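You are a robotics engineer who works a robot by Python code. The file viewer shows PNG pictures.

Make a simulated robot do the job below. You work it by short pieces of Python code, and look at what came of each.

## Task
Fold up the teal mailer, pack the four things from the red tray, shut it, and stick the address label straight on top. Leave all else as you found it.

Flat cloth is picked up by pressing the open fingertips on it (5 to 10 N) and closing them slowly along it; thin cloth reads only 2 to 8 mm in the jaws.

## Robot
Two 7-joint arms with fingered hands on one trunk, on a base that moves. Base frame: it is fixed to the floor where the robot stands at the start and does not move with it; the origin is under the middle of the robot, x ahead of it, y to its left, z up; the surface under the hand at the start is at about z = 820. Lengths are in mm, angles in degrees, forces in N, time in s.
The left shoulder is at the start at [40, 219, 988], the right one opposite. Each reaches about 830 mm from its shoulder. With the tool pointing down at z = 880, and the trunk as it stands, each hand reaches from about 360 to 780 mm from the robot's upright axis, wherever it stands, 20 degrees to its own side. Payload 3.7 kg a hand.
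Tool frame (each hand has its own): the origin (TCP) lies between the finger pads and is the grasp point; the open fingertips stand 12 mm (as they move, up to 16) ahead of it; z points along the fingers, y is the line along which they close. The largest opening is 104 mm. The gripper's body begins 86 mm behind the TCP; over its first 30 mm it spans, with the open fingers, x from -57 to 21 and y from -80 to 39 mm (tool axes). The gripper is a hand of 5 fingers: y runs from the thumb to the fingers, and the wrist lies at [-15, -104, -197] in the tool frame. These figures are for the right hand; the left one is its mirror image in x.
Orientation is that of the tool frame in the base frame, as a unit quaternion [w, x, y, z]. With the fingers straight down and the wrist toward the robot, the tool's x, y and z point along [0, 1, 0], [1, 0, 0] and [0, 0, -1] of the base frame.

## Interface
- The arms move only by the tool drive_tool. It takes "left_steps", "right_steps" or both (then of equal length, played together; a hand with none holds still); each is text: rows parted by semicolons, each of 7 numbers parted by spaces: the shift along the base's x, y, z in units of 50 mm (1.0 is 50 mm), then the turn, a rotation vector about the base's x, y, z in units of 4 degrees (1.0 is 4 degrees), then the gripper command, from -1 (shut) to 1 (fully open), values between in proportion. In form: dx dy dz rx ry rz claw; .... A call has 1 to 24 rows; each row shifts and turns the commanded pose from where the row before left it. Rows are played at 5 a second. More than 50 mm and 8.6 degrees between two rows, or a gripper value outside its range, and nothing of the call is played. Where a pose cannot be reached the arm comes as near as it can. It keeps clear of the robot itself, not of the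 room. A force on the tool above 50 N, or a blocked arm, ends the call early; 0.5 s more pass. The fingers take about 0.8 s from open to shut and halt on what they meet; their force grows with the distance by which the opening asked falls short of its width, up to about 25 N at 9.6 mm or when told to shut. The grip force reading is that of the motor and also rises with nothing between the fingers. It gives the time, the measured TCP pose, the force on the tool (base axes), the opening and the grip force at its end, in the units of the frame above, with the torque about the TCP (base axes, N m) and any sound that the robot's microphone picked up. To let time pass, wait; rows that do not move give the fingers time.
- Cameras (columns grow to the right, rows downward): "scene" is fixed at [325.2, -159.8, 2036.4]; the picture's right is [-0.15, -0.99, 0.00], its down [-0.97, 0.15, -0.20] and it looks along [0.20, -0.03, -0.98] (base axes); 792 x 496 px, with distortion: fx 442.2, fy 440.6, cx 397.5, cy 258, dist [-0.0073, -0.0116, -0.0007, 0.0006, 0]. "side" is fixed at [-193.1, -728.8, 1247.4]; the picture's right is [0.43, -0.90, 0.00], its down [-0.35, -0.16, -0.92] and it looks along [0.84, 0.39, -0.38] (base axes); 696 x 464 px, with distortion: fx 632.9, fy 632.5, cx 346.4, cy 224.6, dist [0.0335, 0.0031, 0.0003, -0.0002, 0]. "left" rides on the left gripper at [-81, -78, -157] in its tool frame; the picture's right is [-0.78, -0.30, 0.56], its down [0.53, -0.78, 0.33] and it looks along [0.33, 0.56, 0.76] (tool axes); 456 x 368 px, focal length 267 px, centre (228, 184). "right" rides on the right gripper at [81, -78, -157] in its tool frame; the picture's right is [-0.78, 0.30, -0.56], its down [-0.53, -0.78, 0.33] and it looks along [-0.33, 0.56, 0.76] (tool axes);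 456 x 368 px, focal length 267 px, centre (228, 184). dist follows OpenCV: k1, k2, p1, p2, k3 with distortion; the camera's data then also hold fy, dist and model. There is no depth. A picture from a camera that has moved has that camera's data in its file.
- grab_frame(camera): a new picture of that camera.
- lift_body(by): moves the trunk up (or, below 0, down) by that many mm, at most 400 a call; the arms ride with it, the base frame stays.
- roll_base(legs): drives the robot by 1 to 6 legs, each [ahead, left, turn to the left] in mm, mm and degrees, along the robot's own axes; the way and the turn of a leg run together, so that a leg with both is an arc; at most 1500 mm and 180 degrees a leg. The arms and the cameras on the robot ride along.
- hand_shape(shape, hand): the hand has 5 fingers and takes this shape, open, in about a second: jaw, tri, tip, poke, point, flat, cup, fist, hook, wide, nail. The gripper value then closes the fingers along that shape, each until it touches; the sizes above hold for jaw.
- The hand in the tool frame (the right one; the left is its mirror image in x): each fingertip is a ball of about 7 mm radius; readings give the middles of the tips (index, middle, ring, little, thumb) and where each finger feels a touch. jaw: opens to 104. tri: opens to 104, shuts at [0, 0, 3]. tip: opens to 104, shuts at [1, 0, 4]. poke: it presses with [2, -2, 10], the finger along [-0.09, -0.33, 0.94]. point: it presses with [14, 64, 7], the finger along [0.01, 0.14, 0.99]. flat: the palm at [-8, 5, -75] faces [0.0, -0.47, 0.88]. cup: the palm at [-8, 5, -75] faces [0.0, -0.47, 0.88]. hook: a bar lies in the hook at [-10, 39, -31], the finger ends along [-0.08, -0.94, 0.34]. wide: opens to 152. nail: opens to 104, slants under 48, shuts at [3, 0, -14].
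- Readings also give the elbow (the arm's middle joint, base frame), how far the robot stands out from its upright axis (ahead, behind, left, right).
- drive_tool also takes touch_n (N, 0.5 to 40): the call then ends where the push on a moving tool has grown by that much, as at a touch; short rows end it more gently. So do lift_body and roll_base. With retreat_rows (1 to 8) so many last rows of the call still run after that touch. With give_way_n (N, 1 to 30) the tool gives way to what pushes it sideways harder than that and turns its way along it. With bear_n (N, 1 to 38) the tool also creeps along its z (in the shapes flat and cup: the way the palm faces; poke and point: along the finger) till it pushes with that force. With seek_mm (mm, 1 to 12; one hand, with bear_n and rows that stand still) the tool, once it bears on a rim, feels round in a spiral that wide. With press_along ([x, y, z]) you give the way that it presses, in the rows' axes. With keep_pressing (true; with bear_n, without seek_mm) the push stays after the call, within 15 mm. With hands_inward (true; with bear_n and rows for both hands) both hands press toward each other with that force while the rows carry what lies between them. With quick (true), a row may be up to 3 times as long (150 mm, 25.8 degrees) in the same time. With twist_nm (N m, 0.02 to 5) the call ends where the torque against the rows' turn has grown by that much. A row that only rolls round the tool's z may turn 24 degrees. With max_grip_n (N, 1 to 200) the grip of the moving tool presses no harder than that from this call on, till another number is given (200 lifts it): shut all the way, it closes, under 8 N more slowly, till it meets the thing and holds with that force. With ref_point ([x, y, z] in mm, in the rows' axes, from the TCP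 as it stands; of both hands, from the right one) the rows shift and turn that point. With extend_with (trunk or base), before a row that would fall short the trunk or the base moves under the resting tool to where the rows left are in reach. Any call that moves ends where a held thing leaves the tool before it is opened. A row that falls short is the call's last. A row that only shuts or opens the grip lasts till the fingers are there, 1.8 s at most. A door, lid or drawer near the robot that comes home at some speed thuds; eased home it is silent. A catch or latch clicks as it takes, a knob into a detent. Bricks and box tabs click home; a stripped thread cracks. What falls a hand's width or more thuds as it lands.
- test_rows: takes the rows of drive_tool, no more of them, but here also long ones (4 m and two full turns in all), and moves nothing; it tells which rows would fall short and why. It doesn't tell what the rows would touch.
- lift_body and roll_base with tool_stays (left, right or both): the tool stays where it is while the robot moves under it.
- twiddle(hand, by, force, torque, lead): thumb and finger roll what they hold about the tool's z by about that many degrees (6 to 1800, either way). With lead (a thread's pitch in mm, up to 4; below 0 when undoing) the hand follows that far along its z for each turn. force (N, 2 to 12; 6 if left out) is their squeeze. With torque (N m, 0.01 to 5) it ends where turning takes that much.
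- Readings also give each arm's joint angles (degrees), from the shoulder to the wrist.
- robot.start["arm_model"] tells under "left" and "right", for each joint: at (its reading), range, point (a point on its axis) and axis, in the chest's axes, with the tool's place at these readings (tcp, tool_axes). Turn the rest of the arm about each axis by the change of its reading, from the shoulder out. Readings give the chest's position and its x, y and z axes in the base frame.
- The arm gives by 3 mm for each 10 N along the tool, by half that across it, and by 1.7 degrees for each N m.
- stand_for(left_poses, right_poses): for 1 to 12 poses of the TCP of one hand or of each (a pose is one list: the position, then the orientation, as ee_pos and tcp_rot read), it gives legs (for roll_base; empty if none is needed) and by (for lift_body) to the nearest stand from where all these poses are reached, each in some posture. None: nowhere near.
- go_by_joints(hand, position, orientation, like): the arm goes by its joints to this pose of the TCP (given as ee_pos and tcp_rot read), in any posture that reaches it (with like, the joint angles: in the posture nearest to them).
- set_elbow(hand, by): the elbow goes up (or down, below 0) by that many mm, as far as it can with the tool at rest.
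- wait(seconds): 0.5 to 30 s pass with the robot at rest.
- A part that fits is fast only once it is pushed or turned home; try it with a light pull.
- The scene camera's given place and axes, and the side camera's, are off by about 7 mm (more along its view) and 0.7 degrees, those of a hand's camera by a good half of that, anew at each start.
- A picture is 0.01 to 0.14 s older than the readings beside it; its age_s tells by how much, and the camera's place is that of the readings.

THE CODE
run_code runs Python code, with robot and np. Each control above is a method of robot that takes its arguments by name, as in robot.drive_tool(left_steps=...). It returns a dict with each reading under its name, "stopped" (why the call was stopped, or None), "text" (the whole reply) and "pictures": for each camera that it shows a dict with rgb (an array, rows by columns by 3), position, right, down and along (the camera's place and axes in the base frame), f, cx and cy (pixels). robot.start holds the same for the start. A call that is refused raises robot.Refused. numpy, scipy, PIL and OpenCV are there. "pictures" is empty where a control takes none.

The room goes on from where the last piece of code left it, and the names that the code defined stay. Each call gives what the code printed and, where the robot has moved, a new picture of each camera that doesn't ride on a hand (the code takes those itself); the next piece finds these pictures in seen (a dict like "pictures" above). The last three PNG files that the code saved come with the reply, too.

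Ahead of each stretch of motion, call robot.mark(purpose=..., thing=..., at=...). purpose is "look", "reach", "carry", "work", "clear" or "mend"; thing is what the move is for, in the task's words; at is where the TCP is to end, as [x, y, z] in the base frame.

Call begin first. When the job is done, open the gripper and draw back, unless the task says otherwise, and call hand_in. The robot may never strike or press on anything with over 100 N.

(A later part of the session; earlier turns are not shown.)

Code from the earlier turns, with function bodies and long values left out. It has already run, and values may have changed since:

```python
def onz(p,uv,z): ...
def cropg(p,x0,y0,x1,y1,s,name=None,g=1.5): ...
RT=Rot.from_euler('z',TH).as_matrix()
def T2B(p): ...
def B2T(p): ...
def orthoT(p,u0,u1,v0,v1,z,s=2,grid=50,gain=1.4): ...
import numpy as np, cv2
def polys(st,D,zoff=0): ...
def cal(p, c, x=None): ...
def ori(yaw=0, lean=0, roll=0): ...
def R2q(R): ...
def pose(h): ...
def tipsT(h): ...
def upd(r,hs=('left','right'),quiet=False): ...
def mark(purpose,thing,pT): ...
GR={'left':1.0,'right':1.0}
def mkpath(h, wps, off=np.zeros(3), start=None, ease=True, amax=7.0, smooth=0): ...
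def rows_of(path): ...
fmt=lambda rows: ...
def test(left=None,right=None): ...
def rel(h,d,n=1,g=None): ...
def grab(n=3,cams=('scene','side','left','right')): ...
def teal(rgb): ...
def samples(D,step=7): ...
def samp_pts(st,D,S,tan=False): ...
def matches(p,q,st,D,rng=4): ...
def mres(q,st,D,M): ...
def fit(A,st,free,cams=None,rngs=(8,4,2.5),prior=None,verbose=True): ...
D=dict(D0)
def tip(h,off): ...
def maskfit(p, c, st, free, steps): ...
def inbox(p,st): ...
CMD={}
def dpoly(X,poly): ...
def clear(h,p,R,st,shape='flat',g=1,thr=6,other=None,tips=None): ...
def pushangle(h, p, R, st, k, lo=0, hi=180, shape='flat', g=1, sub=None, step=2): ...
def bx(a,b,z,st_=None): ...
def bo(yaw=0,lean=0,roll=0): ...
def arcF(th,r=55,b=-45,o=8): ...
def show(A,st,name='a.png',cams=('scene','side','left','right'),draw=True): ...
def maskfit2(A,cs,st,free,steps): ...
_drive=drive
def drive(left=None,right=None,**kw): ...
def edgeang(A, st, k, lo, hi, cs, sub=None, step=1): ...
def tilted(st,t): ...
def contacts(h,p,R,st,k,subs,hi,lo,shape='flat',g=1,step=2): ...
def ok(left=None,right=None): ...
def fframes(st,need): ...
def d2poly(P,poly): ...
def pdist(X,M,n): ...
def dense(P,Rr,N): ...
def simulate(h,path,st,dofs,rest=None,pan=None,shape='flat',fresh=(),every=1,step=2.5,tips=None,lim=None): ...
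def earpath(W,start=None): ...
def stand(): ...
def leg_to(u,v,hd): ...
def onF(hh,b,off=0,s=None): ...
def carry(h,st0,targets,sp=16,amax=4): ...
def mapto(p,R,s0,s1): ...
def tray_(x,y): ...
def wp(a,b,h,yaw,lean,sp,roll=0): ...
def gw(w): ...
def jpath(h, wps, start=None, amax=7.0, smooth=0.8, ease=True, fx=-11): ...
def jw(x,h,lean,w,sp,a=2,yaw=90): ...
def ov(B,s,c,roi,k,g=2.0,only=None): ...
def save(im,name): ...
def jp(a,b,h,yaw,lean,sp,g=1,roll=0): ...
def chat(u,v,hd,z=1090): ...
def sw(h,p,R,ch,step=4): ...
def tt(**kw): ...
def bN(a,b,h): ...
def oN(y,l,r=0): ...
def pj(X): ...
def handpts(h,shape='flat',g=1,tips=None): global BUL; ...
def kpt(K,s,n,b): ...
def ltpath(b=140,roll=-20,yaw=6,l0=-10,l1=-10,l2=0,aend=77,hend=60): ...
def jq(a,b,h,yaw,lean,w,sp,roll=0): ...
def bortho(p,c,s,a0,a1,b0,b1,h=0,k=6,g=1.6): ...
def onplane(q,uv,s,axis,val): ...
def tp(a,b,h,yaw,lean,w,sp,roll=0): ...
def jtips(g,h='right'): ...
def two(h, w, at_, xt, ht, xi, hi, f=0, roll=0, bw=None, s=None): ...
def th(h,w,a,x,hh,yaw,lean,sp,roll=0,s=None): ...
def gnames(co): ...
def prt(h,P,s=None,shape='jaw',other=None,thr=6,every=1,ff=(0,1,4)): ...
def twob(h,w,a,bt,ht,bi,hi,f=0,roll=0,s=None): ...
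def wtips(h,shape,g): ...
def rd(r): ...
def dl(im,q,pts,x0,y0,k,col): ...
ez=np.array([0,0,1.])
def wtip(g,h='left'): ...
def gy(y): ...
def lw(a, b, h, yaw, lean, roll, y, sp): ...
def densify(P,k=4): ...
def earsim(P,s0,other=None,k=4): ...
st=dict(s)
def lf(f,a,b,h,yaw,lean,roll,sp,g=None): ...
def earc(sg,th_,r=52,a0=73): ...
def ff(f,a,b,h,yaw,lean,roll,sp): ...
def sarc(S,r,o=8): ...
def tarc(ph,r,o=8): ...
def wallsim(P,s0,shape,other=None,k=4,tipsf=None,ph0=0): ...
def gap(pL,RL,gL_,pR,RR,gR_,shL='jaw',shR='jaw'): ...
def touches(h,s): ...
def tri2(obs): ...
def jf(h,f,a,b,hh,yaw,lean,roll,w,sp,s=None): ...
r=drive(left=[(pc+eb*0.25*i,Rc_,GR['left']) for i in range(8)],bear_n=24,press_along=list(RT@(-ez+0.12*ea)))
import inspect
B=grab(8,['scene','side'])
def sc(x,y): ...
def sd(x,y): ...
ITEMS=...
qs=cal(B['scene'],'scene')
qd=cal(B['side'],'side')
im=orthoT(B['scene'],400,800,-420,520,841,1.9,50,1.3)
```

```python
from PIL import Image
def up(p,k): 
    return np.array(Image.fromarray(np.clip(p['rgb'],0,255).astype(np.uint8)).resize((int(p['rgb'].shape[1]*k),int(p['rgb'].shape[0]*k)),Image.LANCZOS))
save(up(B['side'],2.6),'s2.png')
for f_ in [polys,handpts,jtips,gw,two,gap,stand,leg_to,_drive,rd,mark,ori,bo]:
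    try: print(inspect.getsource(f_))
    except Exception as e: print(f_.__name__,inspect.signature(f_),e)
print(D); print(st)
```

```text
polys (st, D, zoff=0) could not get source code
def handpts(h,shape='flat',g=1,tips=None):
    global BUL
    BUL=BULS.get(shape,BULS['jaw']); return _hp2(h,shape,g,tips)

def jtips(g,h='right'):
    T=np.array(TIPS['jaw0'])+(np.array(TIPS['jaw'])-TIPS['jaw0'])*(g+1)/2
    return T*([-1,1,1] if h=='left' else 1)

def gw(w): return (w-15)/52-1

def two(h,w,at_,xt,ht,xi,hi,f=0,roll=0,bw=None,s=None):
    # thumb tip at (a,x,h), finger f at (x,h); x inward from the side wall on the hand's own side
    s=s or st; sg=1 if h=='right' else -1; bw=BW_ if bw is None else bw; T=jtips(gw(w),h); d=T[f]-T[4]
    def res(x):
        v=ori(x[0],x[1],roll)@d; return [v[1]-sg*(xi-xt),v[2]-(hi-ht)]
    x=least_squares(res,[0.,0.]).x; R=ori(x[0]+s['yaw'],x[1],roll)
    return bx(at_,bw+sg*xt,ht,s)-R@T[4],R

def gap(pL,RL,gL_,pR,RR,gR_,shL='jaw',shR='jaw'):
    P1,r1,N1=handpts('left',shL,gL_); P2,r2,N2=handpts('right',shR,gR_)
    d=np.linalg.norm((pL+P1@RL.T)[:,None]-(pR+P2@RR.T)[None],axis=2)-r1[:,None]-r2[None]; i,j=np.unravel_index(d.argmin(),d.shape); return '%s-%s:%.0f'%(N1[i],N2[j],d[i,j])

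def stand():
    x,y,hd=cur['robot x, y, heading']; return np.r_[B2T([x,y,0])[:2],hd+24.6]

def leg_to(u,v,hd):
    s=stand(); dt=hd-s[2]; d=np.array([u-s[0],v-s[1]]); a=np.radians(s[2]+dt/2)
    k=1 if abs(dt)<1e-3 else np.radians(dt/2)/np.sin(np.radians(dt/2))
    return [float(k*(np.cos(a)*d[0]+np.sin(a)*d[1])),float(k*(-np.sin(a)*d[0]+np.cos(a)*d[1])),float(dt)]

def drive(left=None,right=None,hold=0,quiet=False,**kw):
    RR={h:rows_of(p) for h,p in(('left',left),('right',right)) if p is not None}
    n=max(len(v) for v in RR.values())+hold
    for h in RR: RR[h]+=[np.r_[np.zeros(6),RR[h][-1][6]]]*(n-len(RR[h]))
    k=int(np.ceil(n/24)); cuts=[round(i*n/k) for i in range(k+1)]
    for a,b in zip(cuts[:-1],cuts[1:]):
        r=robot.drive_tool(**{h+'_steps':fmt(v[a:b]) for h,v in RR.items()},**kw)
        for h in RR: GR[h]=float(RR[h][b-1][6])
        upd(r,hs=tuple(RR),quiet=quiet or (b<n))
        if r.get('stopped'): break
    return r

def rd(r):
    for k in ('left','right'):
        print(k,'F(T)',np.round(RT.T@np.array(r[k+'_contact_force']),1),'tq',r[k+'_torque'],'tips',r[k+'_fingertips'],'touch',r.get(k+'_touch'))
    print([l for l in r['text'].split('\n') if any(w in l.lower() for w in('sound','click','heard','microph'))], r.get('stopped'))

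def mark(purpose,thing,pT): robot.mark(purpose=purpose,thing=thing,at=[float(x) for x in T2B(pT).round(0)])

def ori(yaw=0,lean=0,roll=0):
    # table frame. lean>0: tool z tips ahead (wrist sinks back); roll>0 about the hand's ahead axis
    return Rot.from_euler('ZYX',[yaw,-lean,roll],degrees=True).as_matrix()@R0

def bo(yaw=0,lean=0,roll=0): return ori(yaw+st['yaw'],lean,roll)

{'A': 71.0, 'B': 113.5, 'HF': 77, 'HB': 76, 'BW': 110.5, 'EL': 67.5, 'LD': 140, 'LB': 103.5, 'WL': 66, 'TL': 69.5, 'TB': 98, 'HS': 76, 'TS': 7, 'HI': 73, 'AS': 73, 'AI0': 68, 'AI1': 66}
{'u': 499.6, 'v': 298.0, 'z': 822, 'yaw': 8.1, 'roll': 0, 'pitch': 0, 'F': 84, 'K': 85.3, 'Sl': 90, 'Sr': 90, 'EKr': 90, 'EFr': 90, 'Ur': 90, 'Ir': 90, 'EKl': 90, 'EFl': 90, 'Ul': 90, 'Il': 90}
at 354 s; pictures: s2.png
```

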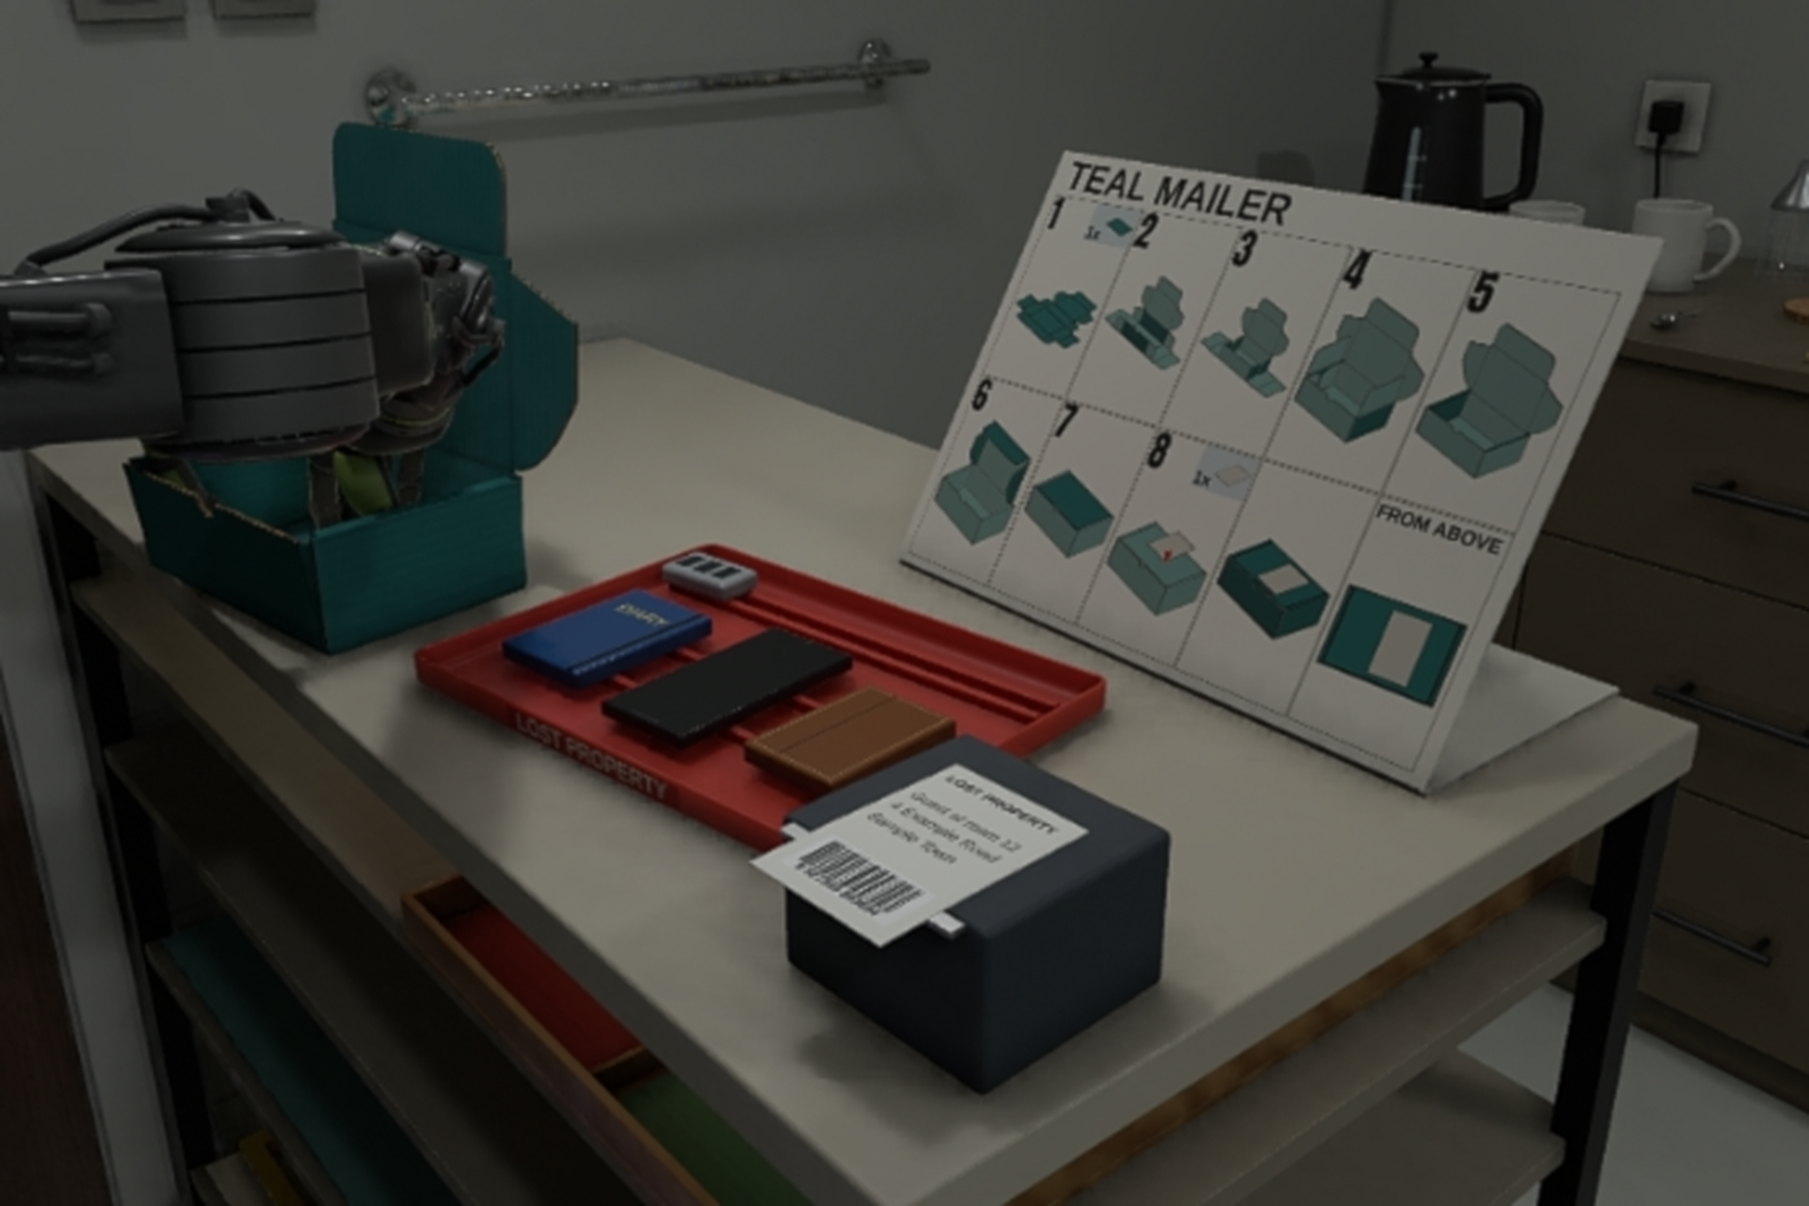

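```python
print(r['text'][-1500:])
print(stand(),GR,CMD['left'] is None,CMD['right'] is None)
A=grab(6,['scene','side','left'])
s2=fit(A,dict(st,L=0),['L'],cams=['scene','side'])
print(s2)
```

```text
time: 354.4
left_ee_pos: [609.6, 154.1, 878.1]
left_tcp_rot: [0.183, 0.781, 0.562, 0.202]
left_contact_force: [-6.0, -3.3, 16.2]
left_torque: [-0.04, -0.8, 0.06]
left_gripper_width: 77.6
left_grasp_force: 1.1
left_shape: jaw
left_fingertips: [[-6.1, 45.3, 4.6], [10.6, 53.2, 1.8], [26.7, 41.0, -0.4], [41.3, 42.8, -12.7], [-2.6, -44.1, 4.6]]
left_touch: [-, [11.9, 54.0, 9.4], -, -, [4.6, -44.8, 4.3]]
left_joint angles: [97.8, 36.7, -120.6, 114.2, 10.3, -69.7, 104.2]
left_elbow: [420.5, 471.9, 1123.9]
right_ee_pos: [563.6, 15.1, 833.4]
right_tcp_rot: [0.006, 0.222, 0.975, 0.001]
right_contact_force: [3.4, 3.1, 33.7]
right_still pressing with: 34
right_torque: [-0.24, 0.22, -0.08]
right_gripper_width: 56.4
right_grasp_force: 0.1
right_shape: jaw
right_fingertips: [[6.3, 36.0, 3.8], [-11.4, 35.2, 4.0], [-27.3, 35.8, 1.9], [-41.8, 37.7, -12.7], [-1.1, -36.4, 3.4]]
right_touch: [[9.6, 38.4, 10.8], [-7.5, 34.8, 11.7], -, -, [4.3, -39.7, 10.4]]
right_joint angles: [87.5, 20.6, -99.2, 67.4, 116.2, -49.6, -43.4]
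right_elbow: [278.9, -223.1, 1082.6]
left joints allow a turn about the tool's z of: [60.0, -100.0]
trunk travel left (down, up): [-335.0, 137.0]
robot x, y, heading: [24.0, 172.6, -14.6]
stands out: [628.0, 385.0, 469.0, 385.0]
chest position: [22.0, 169.5, 1097.2]
chest axes: [[0.9672, -0.2541, 0.0039], [0.2541, 0.9672, 0.0001], [-0.0038, 0.0009, 1.0]]
heard: click, click
[-50.  166.9  10. ] {'left': 0.5576923076923077, 'right': 0.09615384615384626} True True
L=-0.0(0.1) {'scene': (169, 0.24), 'side': (103, 0.45)}
{'u': 499.6, 'v': 298.0, 'z': 822, 'yaw': 8.1, 'roll': 0, 'pitch': 0, 'F': 84, 'K': 85.3, 'Sl': 90, 'Sr': 90, 'EKr': 90, 'EFr': 90, 'Ur': 90, 'Ir': 90, 'EKl': 90, 'EFl': 90, 'Ul': 90, 'Il': 90, 'L': -0.04410446519286804}
at 354 s; pictures: none, as the robot has not moved
```

```python
st['L']=0
ea=ori(st['yaw'])@np.array([0,1,0.]); eb=ori(st['yaw'])@np.array([1,0,0.]); print(ea,eb)
pR,RR_=pose('right'); oth=(pR,RR_,'jaw',GR['right'])
pL,RL=pose('left'); print(np.round([inbox(t,st)[0] for t in tipsT('left')]))
wps=[(pL-eb*9+ez*16-ea*2,RL,8),
 jf('left',0,44,92,140,-3,18,0,96,25),
 jf('left',0,50,180,146,0,5,-15,96,30),
 jf('left',0,80,194,141,0,0,-22,96,25),
 jf('left',0,103,176,138,0,0,-27,96,20),
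 jf('left',0,99,160,137,0,0,-30,96,15)]
PL=mkpath('left',wps,smooth=0.8)
prt('left',PL,other=oth,thr=10)
print(len(PL),tt(left=PL))
def wingpt(om,r_,a0,sg=1):
    o=np.radians(om); return (a0-r_*np.sin(o)+8.5*np.cos(o), sg*(103.5+r_*np.cos(o)+8.5*np.sin(o)))
wp2=[]
for om,r_,a0,ro in [(0,55,82,-31),(25,51,78,-33),(50,47,75,-35),(75,43,75,-35),(103,40,77,-35)]:
    a_,b_=wingpt(om,r_,a0); w_=jf('left',0,a_,b_,137,0,0,ro,96,8); wp2.append(w_)
    s_=dict(st,Wl=om,L=np.degrees((82-a0)/61))
    print(om,round(a_),round(b_),clear('left',w_[0],w_[1],s_,'jaw',gw(96),10,oth),clear('right',pR,RR_,s_,'jaw',GR['right'],25))
```

```text
[1.  0.1 0. ] [-0.1  1.   0. ]
[[ 45.  88.  75.]
 [ 51. 104.  83.]
 [ 39. 120.  80.]
 [ 34. 134.  93.]
 [-31.  97.  29.]]
[ 4. 31.  7.] i[46 88 77] m[ 47 105  78] t[-36  99  29] {'F': 'thumb4:9', 'EFl': 'thumb0:4', 'EKl': 'mid0:1', 'Sl': 'mid0:2', 'Ul': 'mid0:-4', 'Il': 'mid0:-4'}
[ 4. 31.  7.] i[46 86 80] m[ 47 103  82] t[-37  98  33] {'EFl': 'thumb0:5', 'EKl': 'mid0:4', 'Sl': 'mid0:5', 'Ul': 'mid0:0', 'Il': 'mid0:0'}
[ 4. 31.  7.] i[45 82 87] m[46 99 88] t[-37  94  39] {'EFl': 'thumb0:9', 'Ul': 'mid0:8', 'Il': 'thumb0:5'}
[ 4. 30.  7.] i[44 81 98] m[45 98 99] t[-39  93  51] {'Il': 'thumb0:6'}
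[ 5. 25.  4.] i[ 45  85 114] m[ 45 102 114] t[-42  96  75] {'EFl': 'thumb0:7', 'Ul': 'thumb0:3', 'Il': 'thumb0:3'}
[ 5. 20.  1.] i[ 45  93 131] m[ 46 110 131] t[-46 103 100] {}
[ 6. 15. -3.] i[ 46 112 141] m[ 47 129 139] t[-47 121 116] {}
[ 7. 11. -8.] i[ 47 140 143] m[ 48 156 140] t[-47 147 125] {}
[  8.   7. -13.] i[ 51 167 145] m[ 52 183 140] t[-44 173 133] {}
[  8.   3. -18.] i[ 64 185 144] m[ 64 201 138] t[-32 191 138] {}
[  8.  -0. -23.] i[ 82 188 140] m[ 82 203 133] t[-14 194 139] {}
[  8.  -0. -26.] i[ 96 180 139] m[ 96 195 131] t[  0 186 137] {'Wl': 'idx0:9'}
[  8.  -0. -29.] i[101 167 137] m[101 181 129] t[  5 173 135] {'Wl': 'idx2:7'}
[  8.  -0. -30.] i[ 99 160 137] m[ 99 174 128] t[  3 166 135] {'Wl': 'idx3:2'}
14 every row is in reach
0 90 158 {'Wl': 'idx2:-5'} {'base': 'mid0:1', 'K': 'lit1:19', 'L': 'lit5:20', 'EFr': 'thumb2:15', 'EKr': 'thumb1:19', 'Sr': 'thumb2:18', 'Ur': 'thumb4:12', 'Ir': 'thumb2:11', 'table': 'mid0:3'}
25 64 153 {'Wl': 'idx0:1'} {'base': 'mid0:1', 'K': 'lit1:19', 'L': 'palm:18', 'EFr': 'thumb2:15', 'EKr': 'thumb1:19', 'Sr': 'thumb2:18', 'Ur': 'thumb4:12', 'Ir': 'thumb2:11', 'table': 'mid0:3'}
50 44 140 {'Wl': 'idx0:1'} {'base': 'mid0:1', 'K': 'lit1:19', 'L': 'palm:17', 'EFr': 'thumb2:15', 'EKr': 'thumb1:19', 'Sr': 'thumb2:18', 'Ur': 'thumb4:12', 'Ir': 'thumb2:11', 'table': 'mid0:3'}
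75 36 123 {'Wl': 'idx0:1'} {'base': 'mid0:1', 'K': 'lit1:19', 'L': 'palm:17', 'EFr': 'thumb2:15', 'EKr': 'thumb1:19', 'Sr': 'thumb2:18', 'Ur': 'thumb4:12', 'Ir': 'thumb2:11', 'table': 'mid0:3'}
103 36 103 {'Wl': 'idx0:1'} {'base': 'mid0:1', 'K': 'lit1:19', 'L': 'palm:18', 'EFr': 'thumb2:15', 'EKr': 'thumb1:19', 'Sr': 'thumb2:18', 'Ur': 'thumb4:12', 'Ir': 'thumb2:11', 'table': 'mid0:3'}
at 354 s; pictures: scene, side
```

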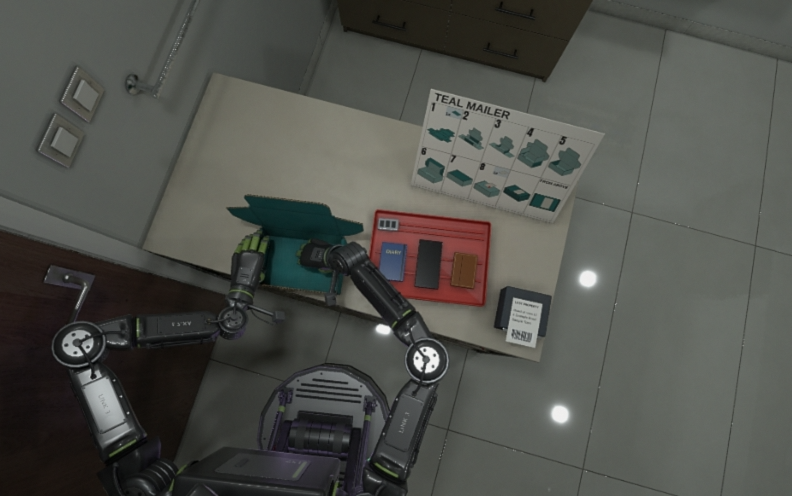

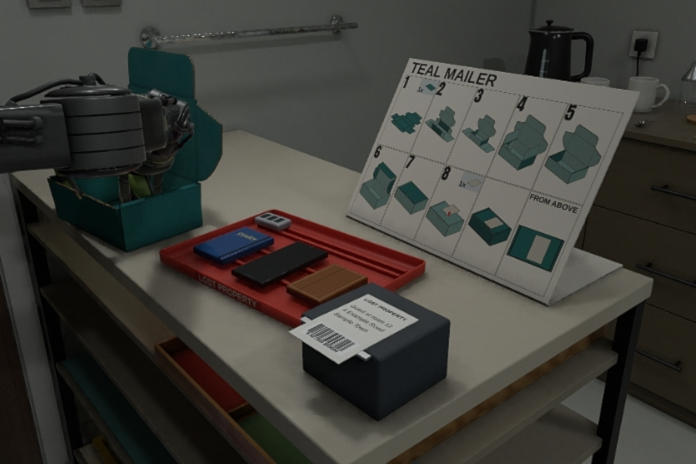

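```python
wps=[(pL-eb*10+ez*18-ea*2,RL,8),
 jf('left',0,44,86,142,-3,18,0,96,25),
 jf('left',0,50,180,148,0,5,-15,96,30),
 jf('left',0,80,196,144,0,0,-22,96,25),
 jf('left',0,105,178,142,0,0,-27,96,20),
 jf('left',0,103,162,141,0,0,-30,96,15)]
PL=mkpath('left',wps,smooth=0.8)
mark('reach','left wing of the mailer lid',PL[-1][0])
r=drive(left=PL); rd(r)
print(np.round([inbox(t,st)[0] for t in tipsT('left')]),B2T(r['left_elbow']))
```

```text
t=357.5  {'right_still pressing with': 34, 'right_touch': [[10.1, 38.2, 12.6], [-7.1, 34.7, 12.3], None, None, [4.3, -40.6, 11.6]], "left joints allow a turn about the tool's z of": [70.0, -100.0]}
  l p [532.  476.4 948.5] ypr [  6.7  -2.2 -30. ] F [-0.3  0.9  0.2] w 80.8 g 0.0 elb [ 139.  644. 1140.] q [103, 47, -108, 76, 112, -41, 29]
left F(T) [-0.3  0.9  0.2] tq [-0.03, 0.0, 0.02] tips [[-5.9, 47.0, 4.1], [11.3, 46.4, 4.0], [27.8, 47.7, -0.4], [41.8, 48.7, -14.7], [0.2, -49.1, 3.2]] touch None
right F(T) [-1.2 -0.5 34.7] tq [-0.01, 0.23, 0.06] tips [[6.3, 36.0, 3.8], [-11.4, 35.2, 4.0], [-27.3, 35.8, 1.9], [-41.8, 37.7, -12.7], [-1.1, -36.4, 3.4]] touch [[10.1, 38.2, 12.6], [-7.1, 34.7, 12.3], None, None, [4.3, -40.6, 11.6]]
[] None
[[104. 164. 124.]
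 [103. 179. 116.]
 [105. 195. 111.]
 [107. 214. 116.]
 [  8. 172. 126.]] [ 138.6  644.5 1139.5]
at 357 s; pictures: scene, side
```

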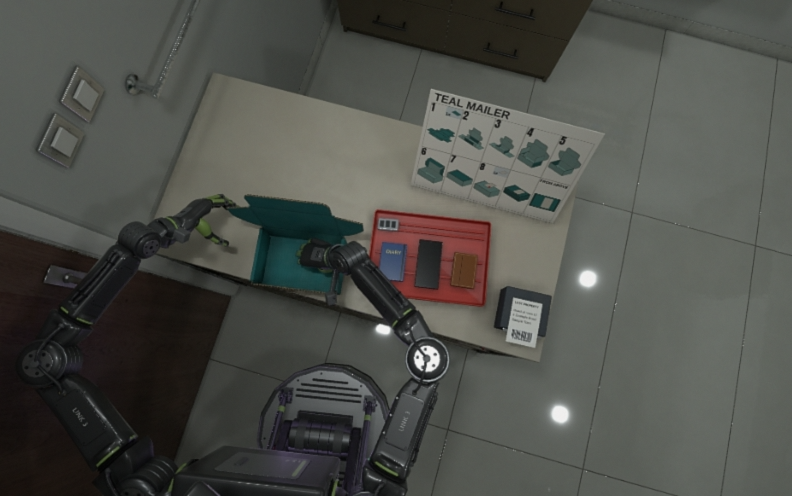

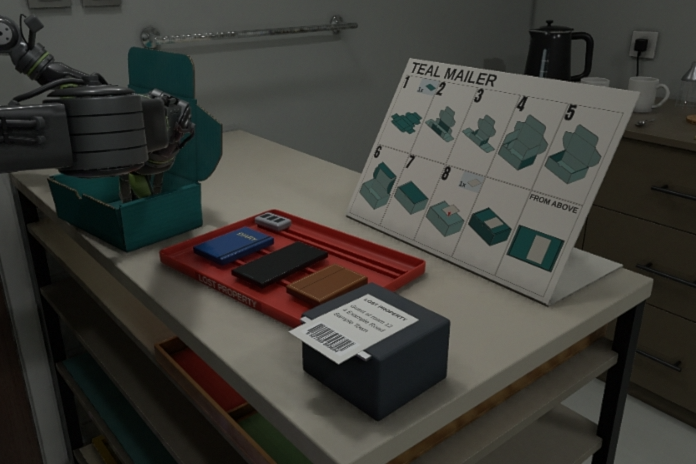

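```python
wp2=[]
for om,r_,a0,ro in [(0,53,82,-31),(25,50,78,-33),(50,46,75,-35),(75,43,75,-35),(102,40,77,-35)]:
    a_,b_=wingpt(om,r_,a0); wp2.append(jf('left',0,a_,b_,137,0,0,ro,96,9))
PL=mkpath('left',wp2,smooth=0.7)
mark('work','left wing of the mailer lid',PL[-1][0])
r=drive(left=PL); rd(r)
print(np.round([inbox(t,st)[0] for t in tipsT('left')]))
A=grab(5,['scene','side','left'])
s2=fit(A,dict(st,Wl=100,L=3),['L','Wl'],cams=['scene','side','left']); print(s2)
show(A,s2,'w.png',cams=['scene','left'])
```

```text
t=360.6  {'left_touch': [[-9.8, 50.9, 11.6], None, None, None, None], 'right_still pressing with': 34, 'right_touch': [[9.0, 38.5, 12.3], [-7.5, 34.7, 13.0], None, None, [4.1, -40.4, 11.5]], "left joints allow a turn about the tool's z of": [130.0, -150.0]}
  l p [472.  406.9 959.4] ypr [  8.3  -0.1 -35.3] F [-0.9  1.   0.7] w 80.0 g 0.0 elb [ 101.  659. 1159.] q [111, 54, -115, 101, 93, -31, 59]
left F(T) [-0.9  1.   0.7] tq [-0.03, 0.01, 0.08] tips [[-5.9, 47.0, 4.1], [11.3, 46.4, 4.0], [27.8, 47.7, -0.4], [41.8, 48.7, -14.7], [0.2, -47.9, 2.7]] touch [[-9.8, 50.9, 11.6], None, None, None, None]
right F(T) [ 0.7 -0.  35.1] tq [-0.03, 0.14, -0.03] tips [[6.3, 36.0, 3.8], [-11.4, 35.2, 4.0], [-27.3, 35.8, 1.9], [-41.8, 37.7, -12.7], [1.1, -36.3, 3.5]] touch [[9.0, 38.5, 12.3], [-7.5, 34.7, 13.0], None, None, [4.1, -40.4, 11.5]]
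[] None
[[ 35. 105. 137.]
 [ 34. 119. 128.]
 [ 36. 135. 122.]
 [ 37. 155. 125.]
 [-60. 110. 135.]]
L=2.9(0.1) Wl=98.4(1.5) {'scene': (187, 0.33), 'side': (109, 0.51), 'left': (64, 0.78)}
{'u': 499.6, 'v': 298.0, 'z': 822, 'yaw': 8.1, 'roll': 0, 'pitch': 0, 'F': 84, 'K': 85.3, 'Sl': 90, 'Sr': 90, 'EKr': 90, 'EFr': 90, 'Ur': 90, 'Ir': 90, 'EKl': 90, 'EFl': 90, 'Ul': 90, 'Il': 90, 'L': 2.9468910618313946, 'Wl': 98.44677413741758}
at 361 s; pictures: scene, side, w.png
```

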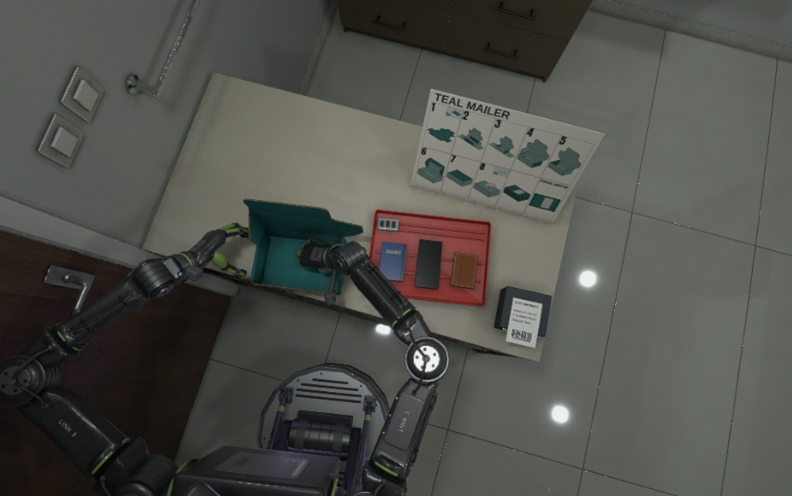

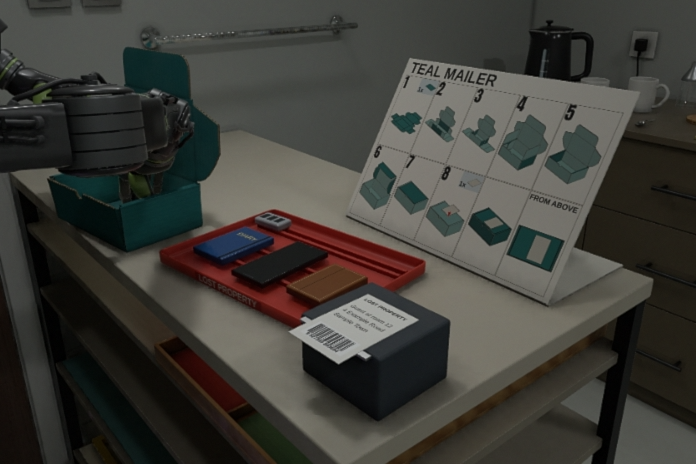

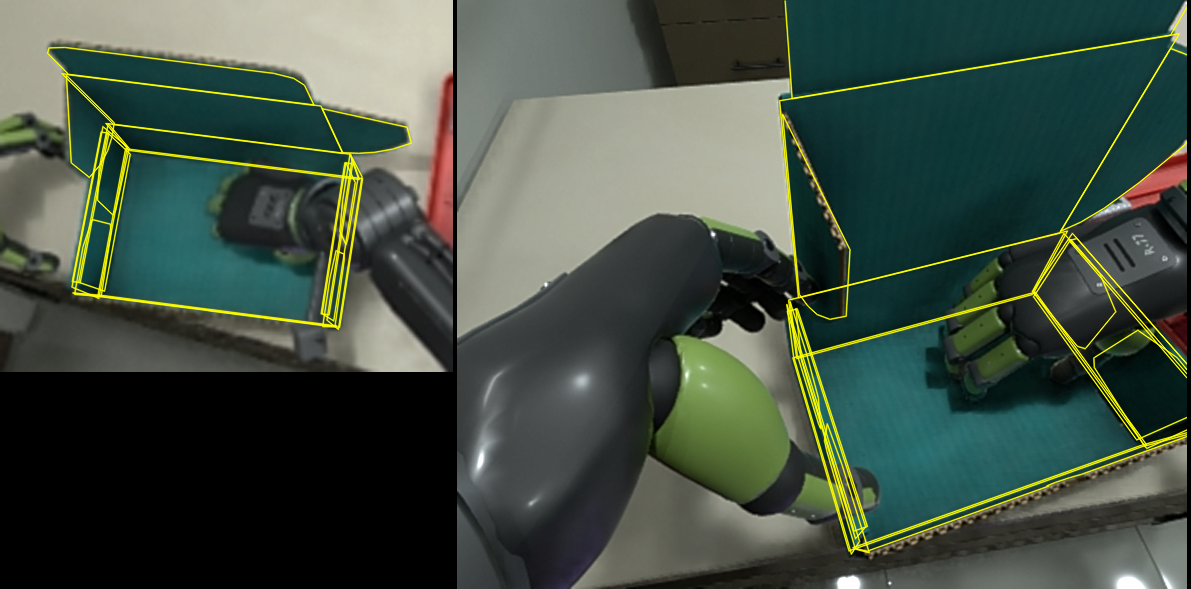

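```python
wps=[jf('left',0,30,135,140,0,0,-33,96,14),jf('left',0,14,170,152,0,5,-25,96,20),tp(-35,215,175,0,15,96,25,-15)]
PL=mkpath('left',wps,smooth=0.8,start=CMD['left'])
print(tt(left=PL))
mark('clear','left wing of the mailer lid',PL[-1][0])
r=drive(left=PL); rd(r)
A=grab(5,['scene','side','left'])
s2=fit(A,dict(st,Wl=55,L=1),['L','Wl'],cams=['scene','side','left']); print(s2)
show(A,s2,'w.png',cams=['scene','left'])
```

```text
every row is in reach
t=362.8  {'right_still pressing with': 34, 'right_touch': [[10.2, 37.2, 11.0], [-7.6, 34.6, 11.7], None, None, [4.4, -40.0, 10.4]], "left joints allow a turn about the tool's z of": [20.0, -160.0]}
  l p [434.8 506.3 997.6] ypr [  8.4  15.2 -15.2] F [-0.4  0.   0.4] w 80.4 g 0.1 elb [  20.  693. 1158.] q [122, 68, -118, 114, 69, -42, 60]
left F(T) [-0.4  0.   0.4] tq [0.04, 0.04, -0.01] tips [[-5.9, 47.0, 4.1], [11.3, 46.4, 4.0], [27.8, 47.7, -0.4], [41.8, 48.7, -14.7], [0.2, -47.9, 2.7]] touch None
right F(T) [-0.9  0.3 34.1] tq [-0.13, 0.16, -0.03] tips [[6.3, 36.0, 3.8], [-10.4, 35.7, 3.6], [-27.3, 35.8, 1.9], [-41.8, 37.7, -12.7], [0.4, -35.8, 3.4]] touch [[10.2, 37.2, 11.0], [-7.6, 34.6, 11.7], None, None, [4.4, -40.0, 10.4]]
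[] None
L=2.4(0.1) Wl=48.2(0.4) {'scene': (208, 0.38), 'side': (110, 0.5), 'left': (31, 0.58)}
{'u': 499.6, 'v': 298.0, 'z': 822, 'yaw': 8.1, 'roll': 0, 'pitch': 0, 'F': 84, 'K': 85.3, 'Sl': 90, 'Sr': 90, 'EKr': 90, 'EFr': 90, 'Ur': 90, 'Ir': 90, 'EKl': 90, 'EFl': 90, 'Ul': 90, 'Il': 90, 'L': 2.4277055877830436, 'Wl': 48.21535403537693}
at 363 s; pictures: scene, side, w.png
```

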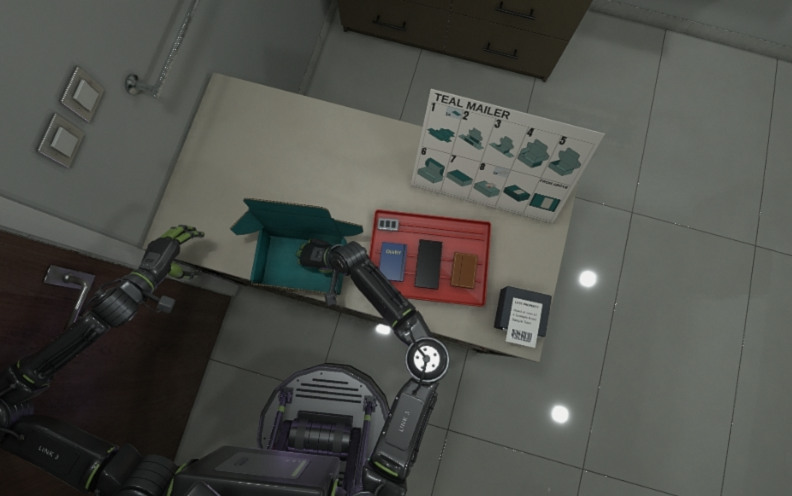

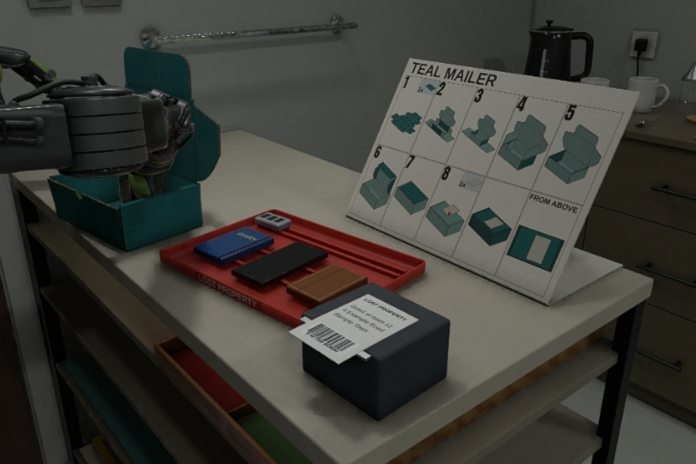

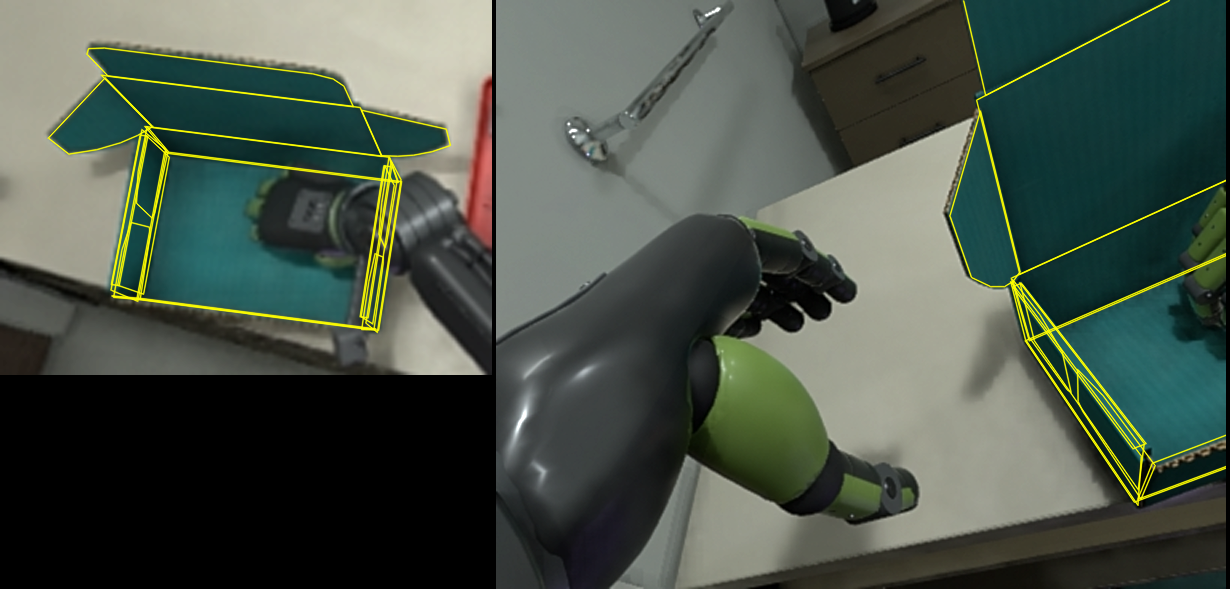

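```python
st.update(L=2.4,Wl=48.2)
pR,RR_=pose('right')
PR=mkpath('right',[(pR+np.array([32,24,0.]),RR_,7)])
print(tt(right=PR))
mark('work','teal mailer',PR[-1][0])
r=drive(right=PR,bear_n=20); rd(r)
A=grab(5,['scene','side','left'])
s2=fit(A,dict(st,u=st['u']+30,v=st['v']+22),['u','v','yaw'],cams=['scene','side','left']); print(s2)
show(A,s2,'w.png',cams=['scene','side'])
```

```text
every row is in reach
t=364.7  {'right_touch': [[8.3, 40.0, 11.3], [-11.3, 35.4, 12.2], None, [-52.6, 35.3, -47.4], [3.2, -42.6, 10.9]], "right joints allow a turn about the tool's z of": [30.0, -20.0]}
  r p [536.2 270.7 835.1] ypr [89.3  0.1 -0.4] F [-3.7 -3.1 20.3] w 58.6 g 0.1 elb [ 350.  -45. 1070.] q [86, 13, -96, 53, 118, -55, -50]
left F(T) [0.5 0.2 0.1] tq [0.0, 0.01, 0.0] tips [[-5.9, 47.0, 4.1], [11.3, 46.4, 4.0], [27.8, 47.7, -0.4], [41.8, 48.7, -14.7], [0.2, -47.9, 2.7]] touch None
right F(T) [-3.7 -3.1 20.3] tq [0.08, -0.22, 0.03] tips [[4.7, 36.8, 3.9], [-10.4, 35.7, 3.6], [-27.3, 35.8, 1.9], [-41.8, 37.7, -12.7], [-0.8, -38.3, 3.0]] touch [[8.3, 40.0, 11.3], [-11.3, 35.4, 12.2], None, [-52.6, 35.3, -47.4], [3.2, -42.6, 10.9]]
[] None
u=515.7(0.2) v=310.0(0.3) yaw=7.3(0.1) {'scene': (201, 0.36), 'side': (106, 0.33), 'left': (28, 0.59)}
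{'u': 515.723149618198, 'v': 309.9501598815472, 'z': 822, 'yaw': 7.325939583478711, 'roll': 0, 'pitch': 0, 'F': 84, 'K': 85.3, 'Sl': 90, 'Sr': 90, 'EKr': 90, 'EFr': 90, 'Ur': 90, 'Ir': 90, 'EKl': 90, 'EFl': 90, 'Ul': 90, 'Il': 90, 'L': 2.4, 'Wl': 48.2}
at 365 s; pictures: scene, side, w.png
```

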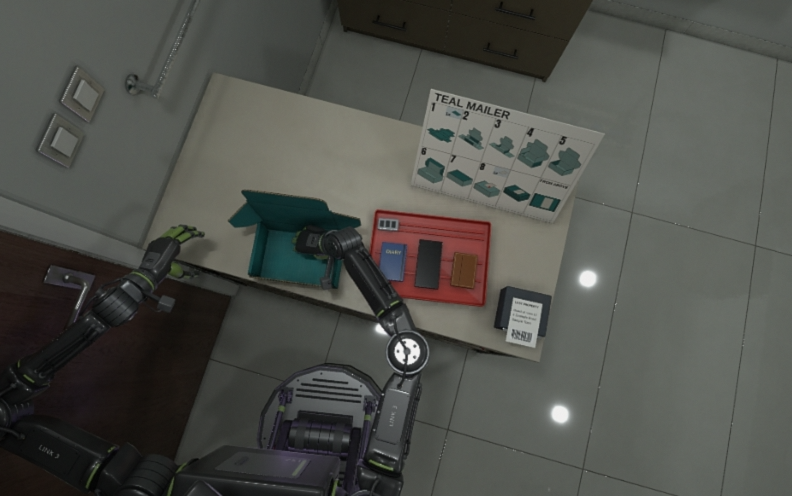

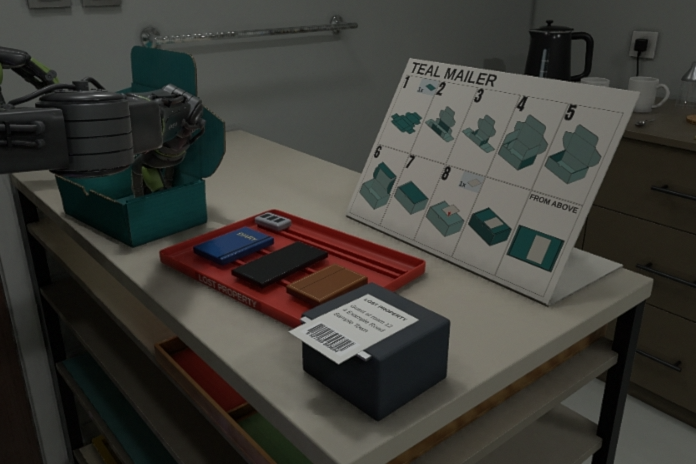

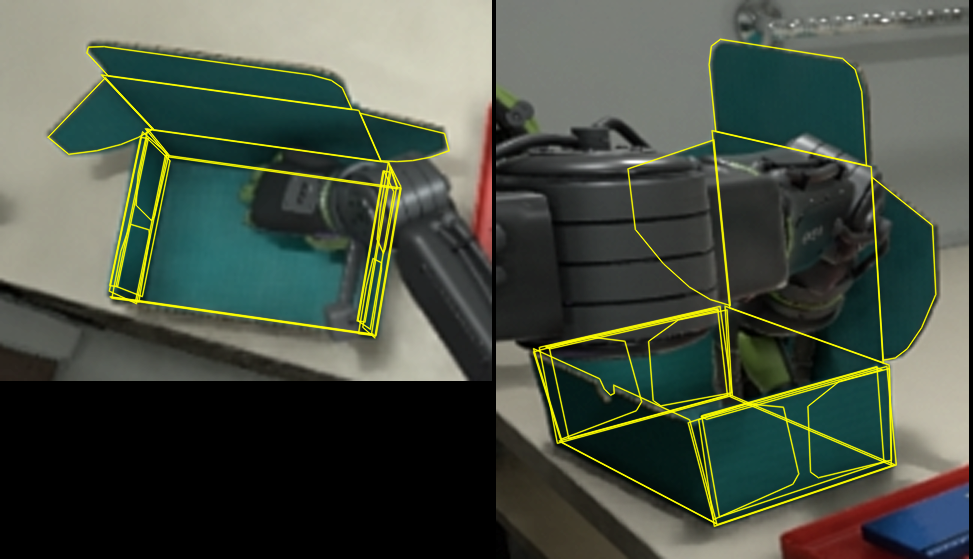

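```python
st.update(u=s2['u'],v=s2['v'],yaw=s2['yaw'])
ea=ori(st['yaw'])@np.array([0,1,0.]); eb=ori(st['yaw'])@np.array([1,0,0.])
IT={'phone':dict(c=np.array([590.5,-38.5]),yaw=9.2,top=838.4,w=64.5,l=132),
'diary':dict(c=np.array([570.,59.2]),yaw=9.2,top=841,w=68.5,l=102),
'wallet':dict(c=np.array([599.2,-136.6]),yaw=7.3,top=841,w=63,l=93),
'remote':dict(c=np.array([668.6,99.4]),yaw=9.7,top=842,w=35,l=58)}
def bp(p,R): return [float(x) for x in T2B(p)]+[float(x) for x in R2q(RT@R)]
ps=[bp(np.r_[IT[k]['c'],838],ori(IT[k]['yaw']+90)) for k in('phone','diary','wallet')]+[bp(np.r_[IT['remote']['c'],838],ori(9.7)),bp(bx(3,0,14),bo(0)),bp(bx(3,0,110),bo(0))]
for p_ in ps: print(robot.stand_for(right_poses=[p_])['text'][:200])
print(robot.stand_for(right_poses=ps)['text'][:300])
pR,RR_=pose('right')
for k in('phone','diary','wallet'):
    P_=mkpath('right',[(pR+ez*100-ea*22,RR_,30),(np.r_[IT[k]['c']-[20,0],930],ori(IT[k]['yaw']+90),40),(np.r_[IT[k]['c'],838],ori(IT[k]['yaw']+90),30)])
    print(k,tt(right=P_))
print(robot.start['arm_model']['right'])
```

```text
legs: [[150.0, 0.0, 0.0]]
by: 0.0
legs: [[75.0, -75.0, 0.0]]
by: 0.0
legs: [[150.0, -75.0, 0.0]]
by: 0.0
legs: [[75.0, 0.0, 0.0]]
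by: 0.0
legs: [[0.0, 75.0, 0.0]]
by: 0.0
legs: [[0.0, 75.0, 0.0]]
by: 0.0
legs: [[150.0, -75.0, 0.0]]
by: 0.0
phone every row is in reach
diary every row is in reach
wallet right hand would fall short: row 16, 17, 18 (row 16: joint 4 at its end (1 is at the shoulder); short by 30.0 mm and 0.0 degrees; no clear posture reaches the last pose from here; it does with the base 100.0 mm ahead and 0.0 to th
{'at': [10.59, 125.91, 28.72, 102.7, 120.61, -81.05, 27.3], 'range': [[-66.0, 170.0], [-23.0, 147.0], [-147.0, 147.0], [2.0, 144.0], [-164.0, 164.0], [-115.0, 115.0], [-172.0, 172.0]], 'point': [[39.2, -149.2, 0.8], [39.2, -217.8, 0.9], [28.9, -294.8, 55.9], [20.6, -468.8, 195.0], [96.4, -440.8, 246.5], [254.6, -350.5, 326.9], [287.7, -350.6, 283.0]], 'axis': [[0.0, -1.0, 0.0014], [-0.9828, -0.0003, -0.1846], [-0.1083, -0.8091, 0.5776], [-0.6035, 0.5152, 0.6086], [0.7945, 0.4536, 0.4039], [0.3658, -0.8882, 0.2779], [0.6025, -0.0016, -0.7981]], 'slides': [False, False, False, False, False, False, False], 'tcp': [359.2, -335.9, 129.7], 'tool_axes': [[0.0002, 1.0, -0.0018], [1.0, -0.0002, 0.0009], [0.0009, -0.0018, -1.0]]}
at 365 s; pictures: scene, side
```

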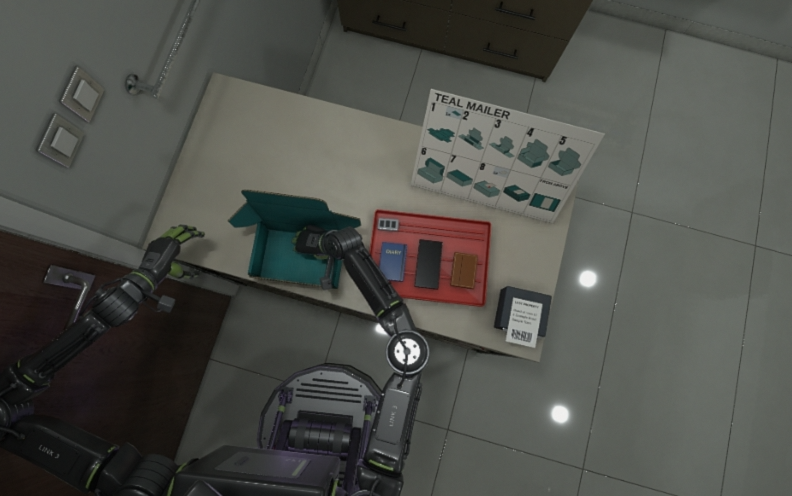

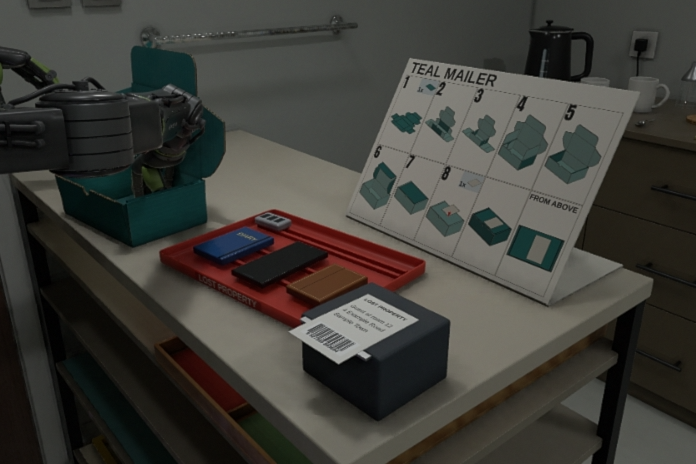

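```python
for sh in [np.array([0,0,0.]),np.array([60,-20,0.]),np.array([75,-10,0.])]:
    print('shift',sh)
    for k in('phone','wallet','remote'):
        y_=IT[k]['yaw']+(90 if k!='remote' else 0)
        P_=mkpath('right',[(pR+ez*100-ea*22-sh*0.5,RR_,30),(np.r_[IT[k]['c']-[10,0],930]-sh,ori(y_),40),(np.r_[IT[k]['c'],838]-sh,ori(y_),30),(np.r_[IT[k]['c']-[10,0],930]-sh,ori(y_),40),(bx(0,0,115)-sh,bo(0),40),(bx(3,0,12)-sh,bo(0),40)])
        print(k,tt(right=P_))
```

```text
shift [0. 0. 0.]
phone every row is in reach
wallet right hand would fall short: row 8, 9, 10 (row 8: the arm is stretched; short by 51.0 mm and 0.0 degrees; another posture of the arm reaches the last pose; with extend_with the robot looks for a place from which the rows are in re
remote every row is in reach
shift [ 60. -20.   0.]
phone every row is in reach
wallet every row is in reach
remote every row is in reach
shift [ 75. -10.   0.]
phone every row is in reach
wallet every row is in reach
remote every row is in reach
at 365 s; pictures: scene, side
```

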